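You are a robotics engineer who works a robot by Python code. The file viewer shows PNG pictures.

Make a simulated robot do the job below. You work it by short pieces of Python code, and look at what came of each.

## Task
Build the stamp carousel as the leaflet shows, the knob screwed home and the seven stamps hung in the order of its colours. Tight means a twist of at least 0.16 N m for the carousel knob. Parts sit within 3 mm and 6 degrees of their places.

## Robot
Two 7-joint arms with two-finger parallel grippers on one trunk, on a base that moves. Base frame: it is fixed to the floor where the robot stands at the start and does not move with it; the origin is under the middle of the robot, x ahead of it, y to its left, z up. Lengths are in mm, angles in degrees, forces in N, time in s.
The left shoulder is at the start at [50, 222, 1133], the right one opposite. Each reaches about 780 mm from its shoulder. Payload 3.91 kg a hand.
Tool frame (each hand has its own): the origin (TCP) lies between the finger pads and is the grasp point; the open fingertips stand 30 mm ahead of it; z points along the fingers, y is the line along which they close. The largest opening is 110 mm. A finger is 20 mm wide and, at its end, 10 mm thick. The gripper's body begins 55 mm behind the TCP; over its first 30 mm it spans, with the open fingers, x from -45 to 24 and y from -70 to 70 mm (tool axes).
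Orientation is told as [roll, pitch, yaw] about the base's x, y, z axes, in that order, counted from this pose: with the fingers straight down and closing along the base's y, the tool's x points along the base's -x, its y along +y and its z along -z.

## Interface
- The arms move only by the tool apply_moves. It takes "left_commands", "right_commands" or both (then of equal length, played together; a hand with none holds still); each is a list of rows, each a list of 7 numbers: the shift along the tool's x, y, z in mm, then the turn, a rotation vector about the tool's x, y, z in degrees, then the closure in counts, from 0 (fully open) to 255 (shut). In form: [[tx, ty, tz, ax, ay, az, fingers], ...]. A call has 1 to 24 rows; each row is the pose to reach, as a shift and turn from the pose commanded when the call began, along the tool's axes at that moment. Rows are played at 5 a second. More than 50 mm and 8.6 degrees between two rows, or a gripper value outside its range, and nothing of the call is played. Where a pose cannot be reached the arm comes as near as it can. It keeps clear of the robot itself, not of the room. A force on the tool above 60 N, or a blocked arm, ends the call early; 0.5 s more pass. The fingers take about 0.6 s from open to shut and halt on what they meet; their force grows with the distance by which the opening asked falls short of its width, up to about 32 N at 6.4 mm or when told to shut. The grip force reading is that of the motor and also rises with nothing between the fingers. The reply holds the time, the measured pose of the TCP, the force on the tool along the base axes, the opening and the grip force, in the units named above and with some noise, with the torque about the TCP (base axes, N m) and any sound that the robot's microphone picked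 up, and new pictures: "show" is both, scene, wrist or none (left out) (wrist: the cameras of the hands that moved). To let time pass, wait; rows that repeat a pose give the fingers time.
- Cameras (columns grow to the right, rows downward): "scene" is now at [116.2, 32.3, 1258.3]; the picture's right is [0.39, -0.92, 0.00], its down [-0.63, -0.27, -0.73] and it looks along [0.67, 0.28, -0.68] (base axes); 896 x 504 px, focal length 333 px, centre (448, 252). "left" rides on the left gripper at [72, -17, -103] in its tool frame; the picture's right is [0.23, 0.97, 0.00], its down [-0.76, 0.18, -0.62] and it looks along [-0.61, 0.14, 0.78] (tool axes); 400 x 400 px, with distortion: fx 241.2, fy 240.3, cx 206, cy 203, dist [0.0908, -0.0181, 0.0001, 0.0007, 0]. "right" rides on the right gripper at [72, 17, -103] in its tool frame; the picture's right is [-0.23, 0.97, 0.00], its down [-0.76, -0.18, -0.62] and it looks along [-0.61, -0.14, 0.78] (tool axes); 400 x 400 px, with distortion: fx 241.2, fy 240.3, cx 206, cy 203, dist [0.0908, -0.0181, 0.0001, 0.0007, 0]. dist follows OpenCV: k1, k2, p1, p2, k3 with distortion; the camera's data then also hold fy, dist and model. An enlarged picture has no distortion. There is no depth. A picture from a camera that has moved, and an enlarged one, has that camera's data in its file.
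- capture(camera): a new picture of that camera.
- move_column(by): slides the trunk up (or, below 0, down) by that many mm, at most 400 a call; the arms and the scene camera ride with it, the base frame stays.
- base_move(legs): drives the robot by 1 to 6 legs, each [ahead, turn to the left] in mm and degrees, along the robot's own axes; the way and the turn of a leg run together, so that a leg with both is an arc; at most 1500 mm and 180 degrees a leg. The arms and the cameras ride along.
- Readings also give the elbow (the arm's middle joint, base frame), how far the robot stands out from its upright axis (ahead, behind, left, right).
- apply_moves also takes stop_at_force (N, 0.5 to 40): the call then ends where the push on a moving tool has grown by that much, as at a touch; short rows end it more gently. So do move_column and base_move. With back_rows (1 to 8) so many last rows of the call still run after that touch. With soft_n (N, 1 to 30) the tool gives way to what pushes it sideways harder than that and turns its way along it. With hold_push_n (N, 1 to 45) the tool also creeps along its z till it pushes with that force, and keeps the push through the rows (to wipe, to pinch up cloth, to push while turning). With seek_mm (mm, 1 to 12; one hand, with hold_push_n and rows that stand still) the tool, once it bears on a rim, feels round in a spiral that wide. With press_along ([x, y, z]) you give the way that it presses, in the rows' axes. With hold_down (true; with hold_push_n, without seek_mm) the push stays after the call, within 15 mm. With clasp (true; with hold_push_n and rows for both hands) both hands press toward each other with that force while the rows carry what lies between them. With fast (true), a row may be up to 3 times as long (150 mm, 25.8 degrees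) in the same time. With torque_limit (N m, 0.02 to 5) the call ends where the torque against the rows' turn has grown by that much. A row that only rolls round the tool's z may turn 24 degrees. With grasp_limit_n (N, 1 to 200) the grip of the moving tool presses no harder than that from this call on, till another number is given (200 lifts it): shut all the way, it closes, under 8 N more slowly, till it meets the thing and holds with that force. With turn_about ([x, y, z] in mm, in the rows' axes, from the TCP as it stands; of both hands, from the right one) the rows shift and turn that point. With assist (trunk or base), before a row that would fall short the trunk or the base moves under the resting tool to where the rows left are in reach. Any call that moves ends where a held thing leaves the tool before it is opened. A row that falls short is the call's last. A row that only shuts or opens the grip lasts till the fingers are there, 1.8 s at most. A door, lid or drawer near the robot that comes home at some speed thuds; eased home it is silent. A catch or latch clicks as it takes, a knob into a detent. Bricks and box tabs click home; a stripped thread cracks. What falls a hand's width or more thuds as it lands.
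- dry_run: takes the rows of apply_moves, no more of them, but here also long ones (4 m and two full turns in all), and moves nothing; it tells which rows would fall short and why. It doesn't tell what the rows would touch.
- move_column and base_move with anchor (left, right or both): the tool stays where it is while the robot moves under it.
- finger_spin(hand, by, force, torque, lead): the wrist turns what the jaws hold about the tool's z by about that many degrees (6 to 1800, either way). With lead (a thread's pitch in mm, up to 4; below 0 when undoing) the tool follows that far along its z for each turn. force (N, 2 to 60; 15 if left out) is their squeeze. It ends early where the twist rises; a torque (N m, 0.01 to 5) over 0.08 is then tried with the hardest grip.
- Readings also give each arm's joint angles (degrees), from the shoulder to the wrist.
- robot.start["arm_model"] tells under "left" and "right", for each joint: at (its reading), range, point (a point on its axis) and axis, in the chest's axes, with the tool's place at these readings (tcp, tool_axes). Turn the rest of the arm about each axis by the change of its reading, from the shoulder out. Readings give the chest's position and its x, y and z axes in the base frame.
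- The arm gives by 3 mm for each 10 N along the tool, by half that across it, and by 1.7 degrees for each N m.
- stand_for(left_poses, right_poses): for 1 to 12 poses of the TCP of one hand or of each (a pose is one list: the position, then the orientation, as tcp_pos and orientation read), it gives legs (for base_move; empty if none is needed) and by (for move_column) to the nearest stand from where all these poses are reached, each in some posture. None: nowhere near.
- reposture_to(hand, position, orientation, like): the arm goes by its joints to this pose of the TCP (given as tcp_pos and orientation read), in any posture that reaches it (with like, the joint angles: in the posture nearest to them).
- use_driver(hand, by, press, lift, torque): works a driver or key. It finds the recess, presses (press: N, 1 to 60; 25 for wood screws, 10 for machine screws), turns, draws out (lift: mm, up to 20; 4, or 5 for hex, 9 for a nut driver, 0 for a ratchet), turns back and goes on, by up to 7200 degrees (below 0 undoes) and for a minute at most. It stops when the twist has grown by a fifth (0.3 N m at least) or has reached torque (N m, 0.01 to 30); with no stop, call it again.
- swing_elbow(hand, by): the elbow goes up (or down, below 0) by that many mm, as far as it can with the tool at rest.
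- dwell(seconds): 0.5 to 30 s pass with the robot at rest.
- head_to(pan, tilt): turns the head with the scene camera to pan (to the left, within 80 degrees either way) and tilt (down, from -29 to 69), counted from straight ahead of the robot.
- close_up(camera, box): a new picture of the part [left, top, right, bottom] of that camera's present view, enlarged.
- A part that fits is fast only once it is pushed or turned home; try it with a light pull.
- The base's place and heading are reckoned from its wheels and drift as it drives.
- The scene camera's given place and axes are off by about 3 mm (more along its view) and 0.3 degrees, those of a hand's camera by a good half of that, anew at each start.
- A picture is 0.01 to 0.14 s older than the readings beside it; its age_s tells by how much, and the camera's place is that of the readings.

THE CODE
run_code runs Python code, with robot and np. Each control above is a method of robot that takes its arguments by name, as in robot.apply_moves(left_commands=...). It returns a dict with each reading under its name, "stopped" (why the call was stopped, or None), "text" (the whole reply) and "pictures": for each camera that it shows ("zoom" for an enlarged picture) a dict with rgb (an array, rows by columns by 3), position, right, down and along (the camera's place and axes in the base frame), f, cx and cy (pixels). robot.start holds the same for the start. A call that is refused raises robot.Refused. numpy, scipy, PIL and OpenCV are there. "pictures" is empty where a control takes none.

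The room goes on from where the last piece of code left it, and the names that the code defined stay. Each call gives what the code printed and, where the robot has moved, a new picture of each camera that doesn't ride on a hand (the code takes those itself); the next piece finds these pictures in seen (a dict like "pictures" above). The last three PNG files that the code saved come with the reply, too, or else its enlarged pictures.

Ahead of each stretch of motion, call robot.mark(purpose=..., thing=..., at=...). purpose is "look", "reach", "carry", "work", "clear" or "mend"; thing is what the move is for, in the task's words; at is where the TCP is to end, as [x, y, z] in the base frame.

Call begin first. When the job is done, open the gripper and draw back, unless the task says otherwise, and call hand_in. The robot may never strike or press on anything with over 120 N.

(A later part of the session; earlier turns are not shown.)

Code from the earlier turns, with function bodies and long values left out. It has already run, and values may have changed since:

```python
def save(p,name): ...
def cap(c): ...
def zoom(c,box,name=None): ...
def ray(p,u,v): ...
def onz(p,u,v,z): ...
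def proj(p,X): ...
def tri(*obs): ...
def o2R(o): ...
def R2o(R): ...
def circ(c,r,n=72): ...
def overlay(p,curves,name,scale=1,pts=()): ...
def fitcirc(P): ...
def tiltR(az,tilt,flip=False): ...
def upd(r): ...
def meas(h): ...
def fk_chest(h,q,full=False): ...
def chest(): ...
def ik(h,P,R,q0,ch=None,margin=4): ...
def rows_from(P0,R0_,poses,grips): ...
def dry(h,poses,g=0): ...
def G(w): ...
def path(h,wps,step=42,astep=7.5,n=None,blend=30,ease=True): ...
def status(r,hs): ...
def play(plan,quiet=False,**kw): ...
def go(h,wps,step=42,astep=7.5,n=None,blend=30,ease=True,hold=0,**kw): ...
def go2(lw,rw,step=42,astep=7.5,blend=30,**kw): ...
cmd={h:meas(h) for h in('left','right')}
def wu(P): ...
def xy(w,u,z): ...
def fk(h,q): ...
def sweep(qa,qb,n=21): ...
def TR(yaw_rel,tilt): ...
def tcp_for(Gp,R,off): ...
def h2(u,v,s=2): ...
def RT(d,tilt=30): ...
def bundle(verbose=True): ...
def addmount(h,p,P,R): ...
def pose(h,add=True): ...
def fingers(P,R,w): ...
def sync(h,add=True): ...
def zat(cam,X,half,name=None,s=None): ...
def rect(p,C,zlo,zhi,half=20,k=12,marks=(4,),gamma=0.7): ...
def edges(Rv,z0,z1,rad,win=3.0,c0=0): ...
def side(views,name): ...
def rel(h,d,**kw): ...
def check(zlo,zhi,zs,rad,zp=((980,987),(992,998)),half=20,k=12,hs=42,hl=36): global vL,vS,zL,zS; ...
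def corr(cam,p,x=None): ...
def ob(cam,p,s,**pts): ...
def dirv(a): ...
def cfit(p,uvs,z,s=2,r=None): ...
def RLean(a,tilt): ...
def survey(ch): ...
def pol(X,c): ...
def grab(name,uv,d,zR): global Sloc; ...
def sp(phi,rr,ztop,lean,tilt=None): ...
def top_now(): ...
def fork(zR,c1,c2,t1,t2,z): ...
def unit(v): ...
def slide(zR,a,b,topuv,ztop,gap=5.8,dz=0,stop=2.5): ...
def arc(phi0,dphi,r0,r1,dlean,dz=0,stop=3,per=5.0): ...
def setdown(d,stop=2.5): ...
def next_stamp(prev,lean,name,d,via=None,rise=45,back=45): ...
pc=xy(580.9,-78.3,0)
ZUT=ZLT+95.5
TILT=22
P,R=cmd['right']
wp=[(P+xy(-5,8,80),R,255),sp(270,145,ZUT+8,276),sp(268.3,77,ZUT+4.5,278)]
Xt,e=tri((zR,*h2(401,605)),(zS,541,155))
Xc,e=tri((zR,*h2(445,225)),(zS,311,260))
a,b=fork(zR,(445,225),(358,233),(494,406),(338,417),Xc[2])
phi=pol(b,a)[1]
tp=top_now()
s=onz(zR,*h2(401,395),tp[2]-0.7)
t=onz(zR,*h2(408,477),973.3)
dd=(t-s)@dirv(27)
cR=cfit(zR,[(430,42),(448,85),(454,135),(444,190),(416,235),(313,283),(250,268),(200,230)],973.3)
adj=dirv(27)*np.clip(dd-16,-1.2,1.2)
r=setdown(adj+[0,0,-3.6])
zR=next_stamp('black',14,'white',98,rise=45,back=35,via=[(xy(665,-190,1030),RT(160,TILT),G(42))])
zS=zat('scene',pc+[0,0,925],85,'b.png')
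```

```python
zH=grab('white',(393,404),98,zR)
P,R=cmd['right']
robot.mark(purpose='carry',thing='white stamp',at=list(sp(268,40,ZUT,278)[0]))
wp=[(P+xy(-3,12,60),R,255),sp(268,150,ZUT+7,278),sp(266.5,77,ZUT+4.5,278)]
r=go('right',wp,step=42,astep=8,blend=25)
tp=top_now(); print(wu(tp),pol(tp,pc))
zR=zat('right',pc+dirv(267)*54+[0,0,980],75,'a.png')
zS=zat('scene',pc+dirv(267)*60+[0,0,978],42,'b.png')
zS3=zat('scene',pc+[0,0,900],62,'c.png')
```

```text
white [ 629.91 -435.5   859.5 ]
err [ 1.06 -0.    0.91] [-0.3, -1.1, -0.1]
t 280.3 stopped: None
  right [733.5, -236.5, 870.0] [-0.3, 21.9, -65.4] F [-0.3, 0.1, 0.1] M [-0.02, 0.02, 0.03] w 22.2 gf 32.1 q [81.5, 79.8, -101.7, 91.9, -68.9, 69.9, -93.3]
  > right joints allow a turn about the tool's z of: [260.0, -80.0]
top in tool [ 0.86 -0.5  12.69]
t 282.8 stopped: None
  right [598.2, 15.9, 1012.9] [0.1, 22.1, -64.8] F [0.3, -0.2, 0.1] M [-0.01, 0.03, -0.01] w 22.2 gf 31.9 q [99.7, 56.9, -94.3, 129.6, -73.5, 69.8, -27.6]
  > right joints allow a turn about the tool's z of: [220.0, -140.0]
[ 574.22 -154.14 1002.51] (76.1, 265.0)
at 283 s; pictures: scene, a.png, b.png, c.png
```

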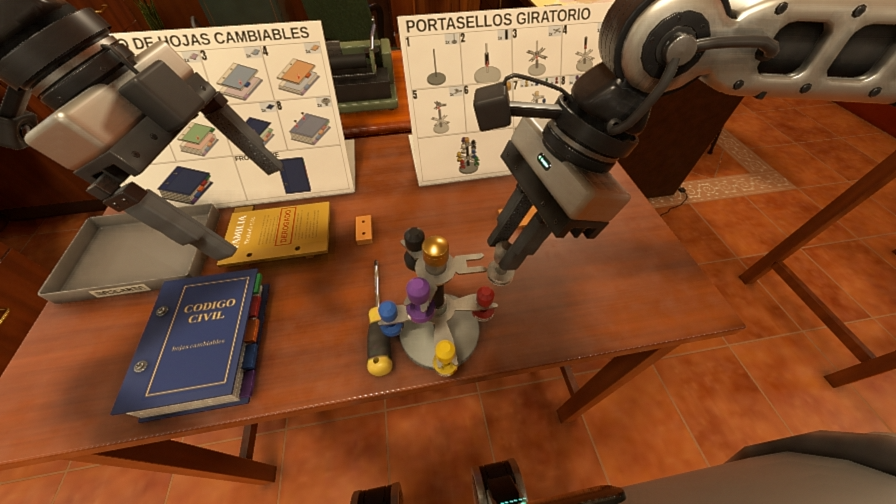

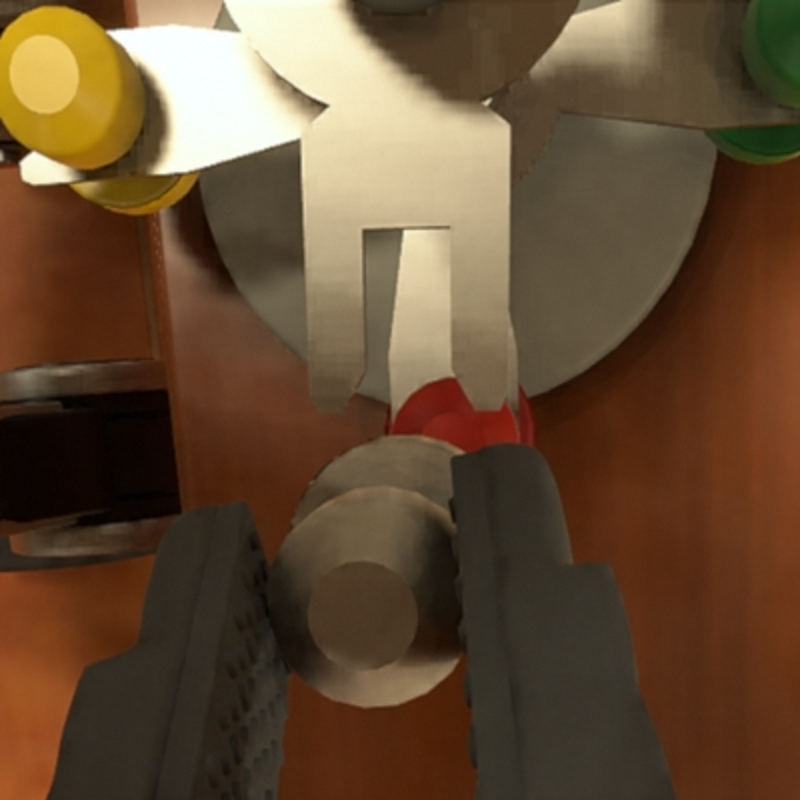

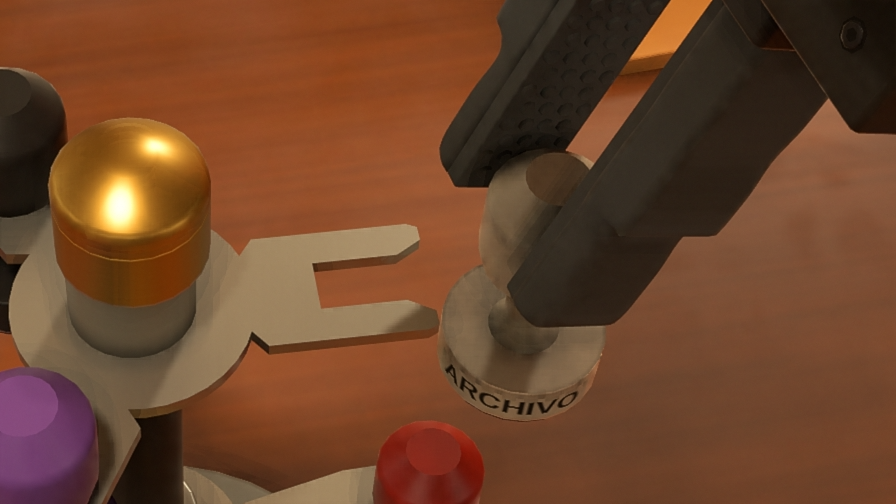

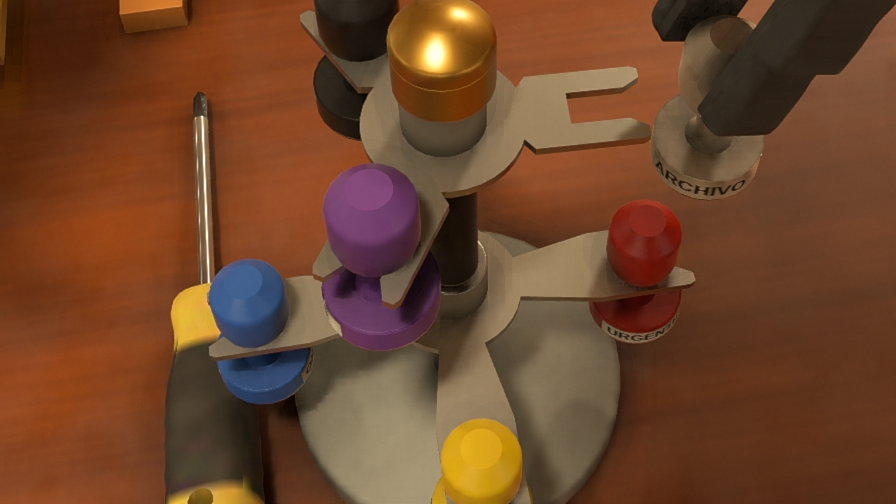

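```python
low=pol(onz(zS3,693,277,878),onz(zS3,212,347,878)); print('lower heading',low)
print('upper heading',pol(onz(zS3,650,130,973.5),onz(zS3,537,148,973.5)+dirv(-2)*3),pol((onz(zS3,566,94,973.5)+onz(zS3,571,124,973.5))/2,pc))
Xt,e=tri((zR,*h2(363,615)),(zS,557,177)); print('top',wu(Xt),e)
Xc,e=tri((zR,*h2(450,226)),(zS,313,263)); print('corner',wu(Xc),e)
a,b=fork(zR,(450,226),(363,228),(488,410),(331,411),Xc[2])
assert 26<Xt[2]-Xc[2]<34
r=slide(zR,a,b,(363,615),Xt[2],gap=5.8,dz=(Xc[2]+29)-Xt[2])
tp=top_now(); print(wu(tp),pol(tp,pc))
zR=zat('right',tp+xy(0,15,0),95,'a.png'); zS3=zat('scene',pc+[0,0,920],62,'c.png')
```

```text
lower heading (158.8, 269.2)
upper heading (31.6, 265.4) (34.6, 266.1)
top [ 574.06 -154.19 1002.76] [0.25, 0.25]
corner [ 584.48 -113.38  972.96] [0.03, 0.03]
slot end [ 579.26 -113.12  972.96] (34.9, 267.3) mouth (56.0, 267.3) dir (21.2, 267.3) w 10.4
along -35.7 lat [3.18 0.81 0.  ]
t 284.7 stopped: None
  right [591.8, 51.8, 1013.1] [0.1, 22.1, -64.8] F [-0.2, 0.6, -0.9] M [-0.01, -0.01, 0.02] w 22.2 gf 32.2 q [99.2, 49.1, -93.9, 127.2, -75.2, 68.2, -22.2]
  > right joints allow a turn about the tool's z of: [220.0, -150.0]
[ 579.04 -119.57 1002.64] (41.3, 267.4)
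at 285 s; pictures: scene, a.png, c.png
```

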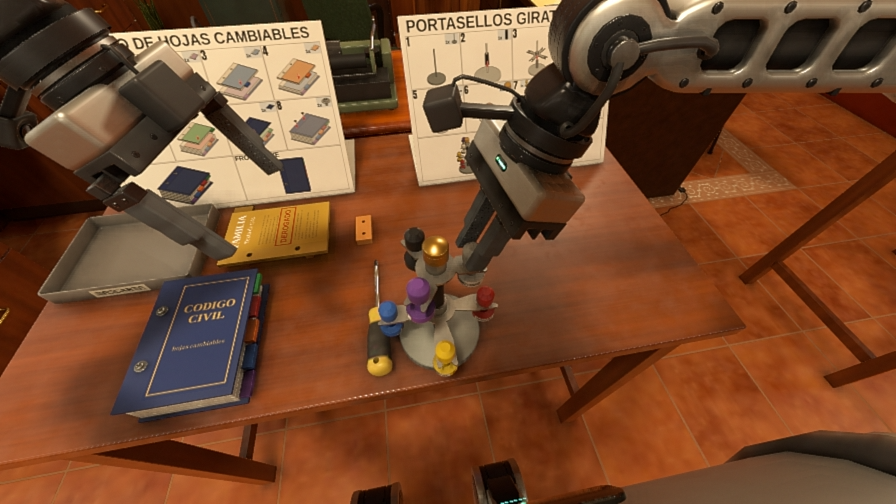

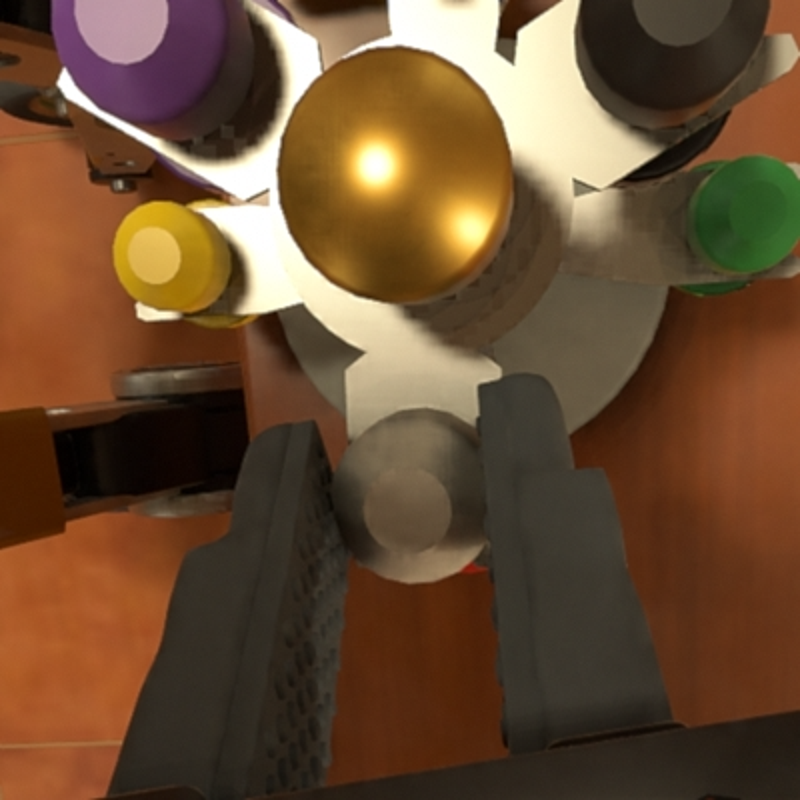

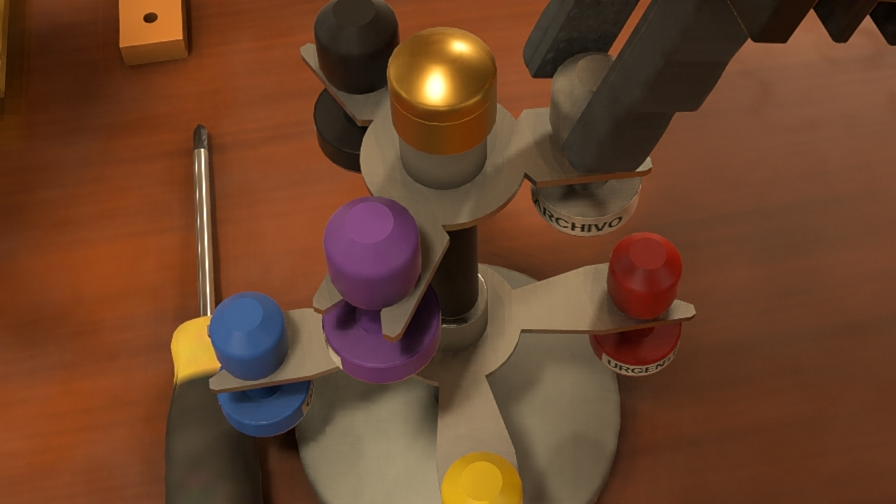

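```python
s=onz(zR,*h2(407,509),tp[2]+0.2)
cR=cfit(zR,[(275,235),(300,298),(340,340),(495,343),(550,292),(574,200)],973.3); print(wu(cR[0]),cR[1:],pol(s,cR[0]))
rr=pol(s,cR[0])[0]
adj=-dirv(267.3)*np.clip(rr-40.1,-1.3,1.3)+dirv(357.3)*1.9
robot.mark(purpose='carry',thing='white stamp',at=list(cmd['right'][0]+adj+[0,0,-3.5]))
r=setdown(adj+[0,0,-3.5])
P,R=cmd['right']
Pend=P+dirv(278)*130+[0,0,85]
robot.mark(purpose='clear',thing='white stamp',at=list(Pend))
go('right',[(P,R,G(40))],n=1,quiet=True)
r=go('right',[(P+dirv(278)*30+[0,0,40],R,G(45)),(Pend,R,G(100))],step=35,blend=20)
zS=zat('scene',pc+[0,0,920],88,'b.png'); zL=zat('left',pc+[0,0,925],92,'c.png'); zR=zat('right',pc+[0,0,940],100,'a.png')
```

```text
[580.88 -79.36 973.3 ] (np.float64(22.9), np.float64(0.24)) (40.5, 266.9)
t 285.5 stopped: None
  right [592.8, 50.7, 1011.3] [0.1, 22.1, -64.9] F [-0.1, 0.8, -0.8] M [0.03, -0.01, 0.0] w 22.2 gf 31.6 q [98.7, 48.9, -94.2, 126.9, -75.8, 67.9, -22.3]
  > right joints allow a turn about the tool's z of: [220.0, -150.0]
t 287.7 stopped: None
  right [648.3, -66.5, 1096.0] [0.2, 22.2, -64.9] F [0.0, 0.4, 0.0] M [-0.01, 0.0, 0.01] w 99.9 gf 0.1 q [107.9, 68.9, -86.9, 118.6, -58.9, 88.2, -44.6]
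  > right joints allow a turn about the tool's z of: [220.0, -130.0]
at 288 s; pictures: scene, b.png, c.png, a.png
```

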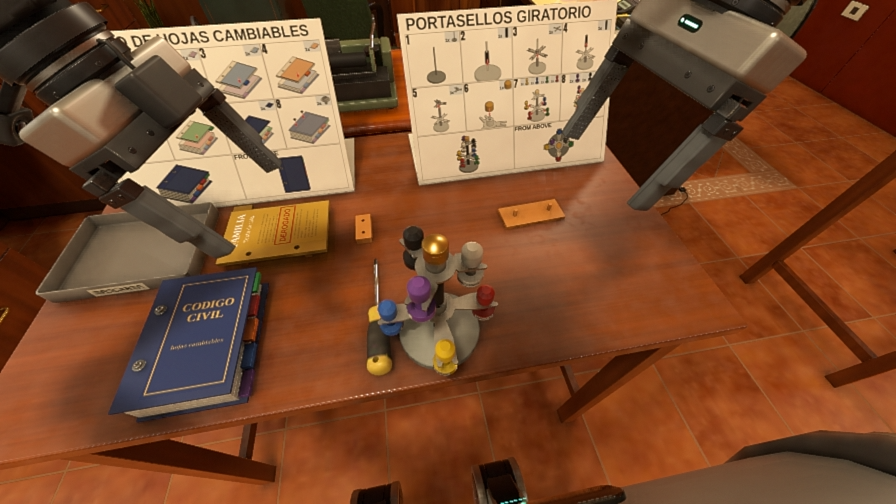

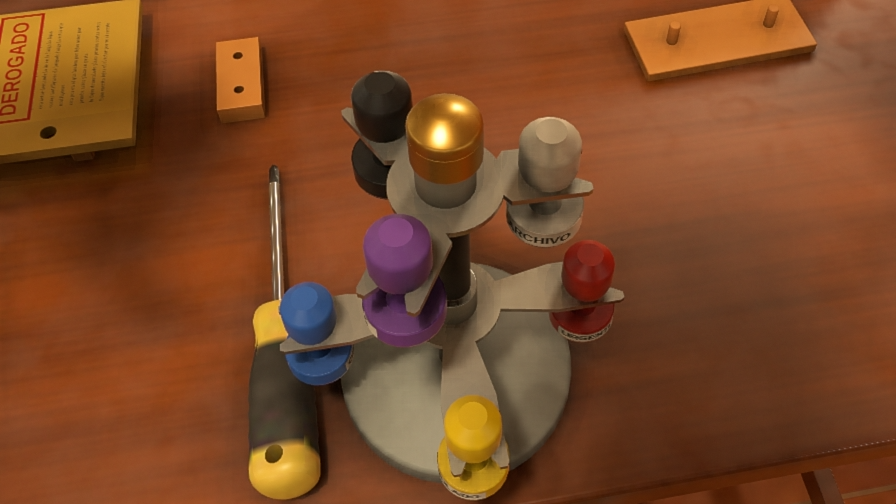

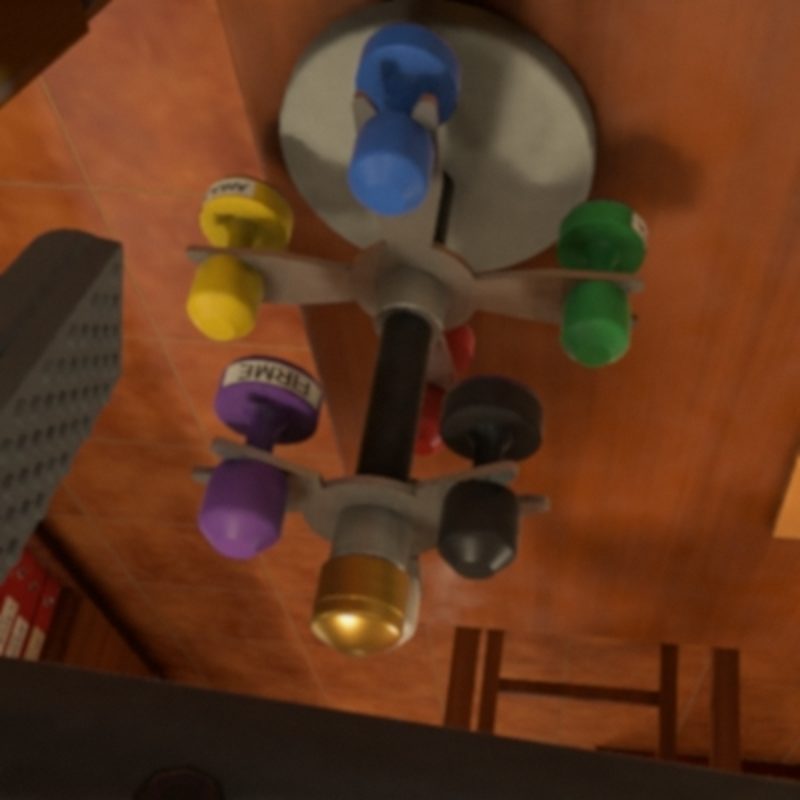

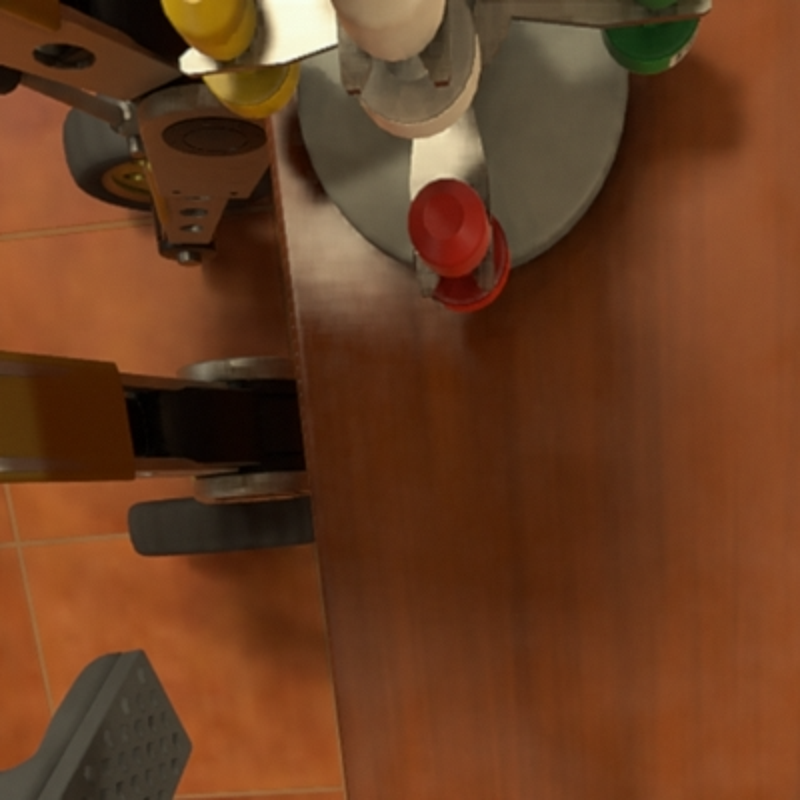

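```python
ZU,ZLo=999.0,903.6
tops={'white':((551,131),ZU),'black':((381,83),ZU),'purple':((396,232),ZU),'red':((590,255),ZLo),'yellow':((473,413),ZLo),'blue':((303,297),ZLo)}
X={n:onz(zS,*uv,z) for n,(uv,z) in tops.items()}
cu=(X['white']+X['black']+X['purple'])/3; print('upper centre',wu(cu))
for n in X: print(n,pol(X[n],pc))
for n,uvL,uvS in [('blue',(386,192),(303,297)),('yellow',(221,325),(473,413)),('purple',(237,546),(396,232)),('black',(476,566),(381,83))]:
    Y,e=tri((zL,*h2(*uvL)),(zS,*uvS)); print('tri',n,wu(Y),pol(Y,pc),e)
Y,e=tri((zR,*h2(442,215)),(zS,590,255)); print('tri red',wu(Y),pol(Y,pc),e)
print('green',pol(onz(zL,*h2(594,350),ZLo),pc))
cur=[]
for a0,n,rr,z in[(269.2,4,64,ZLo),(269.2,3,40,ZU)]:
    for i in range(n):
        c=pc+dirv(a0+360*i/n)*rr; cur+= [circ(c+[0,0,z],6),circ(c+[0,0,z-46.3],16)]
overlay(zS,cur,'a.png'); overlay(zL,cur,'b.png',2)
zk2=zat('left',pc+[0,0,993],34,'c.png')
```

```text
upper centre [579.23 -77.6  999.  ]
white (39.7, 267.3)
black (38.2, 31.0)
purple (42.2, 148.4)
red (63.5, 269.0)
yellow (65.2, 179.0)
blue (65.6, 90.1)
tri blue [581.47 -11.86 900.9 ] (66.4, 89.5) [0.97, 0.97]
tri yellow [516.18 -76.88 900.79] (64.7, 178.7) [0.76, 0.76]
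tri purple [546.61 -56.18 996.38] (40.8, 147.2) [0.09, 0.09]
tri black [616.   -58.49 995.74] (40.3, 29.4) [0.48, 0.48]
tri red [ 579.9  -141.9   903.31] (63.6, 269.1) [0.1, 0.1]
green (64.5, 5.3)
at 288 s; pictures: a.png, b.png, c.png
```

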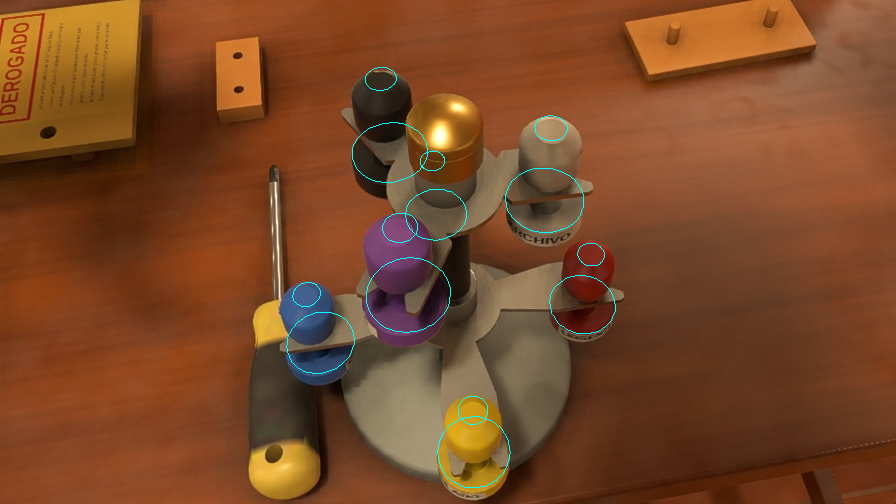

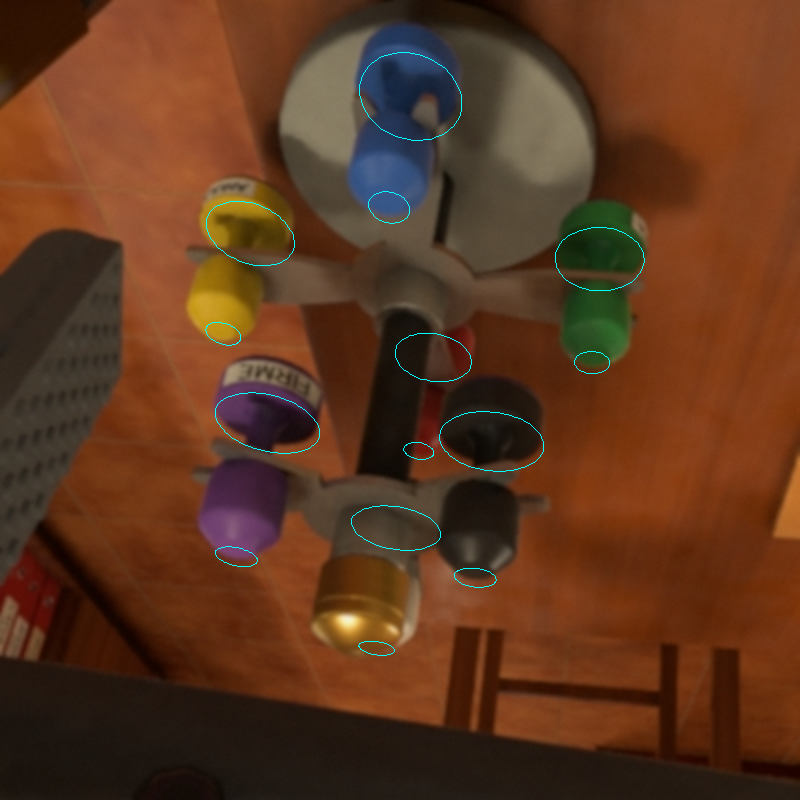

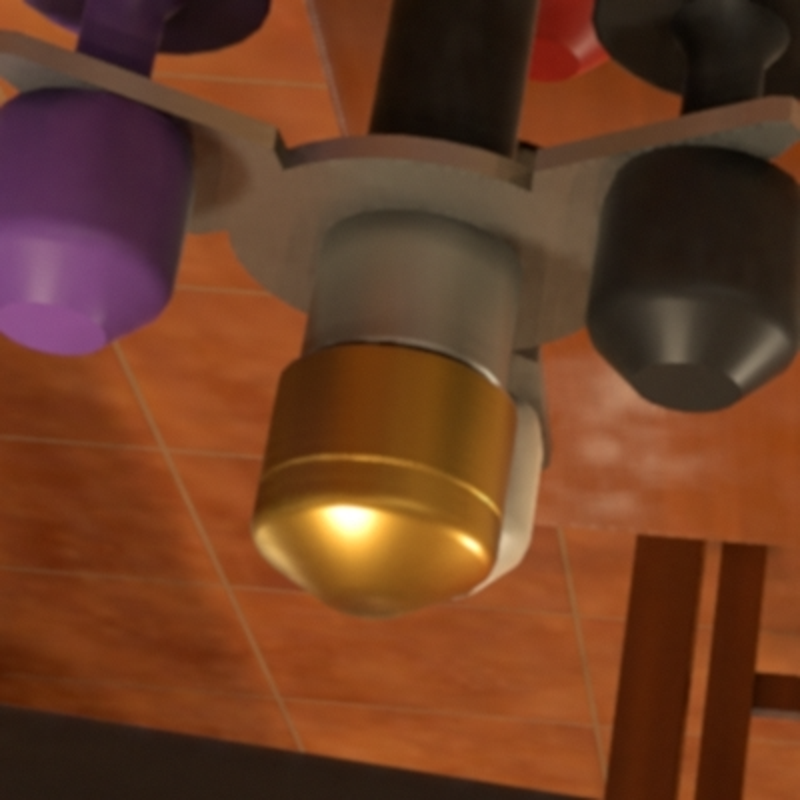

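Request:
hand_in()

```text
Handed in.
```

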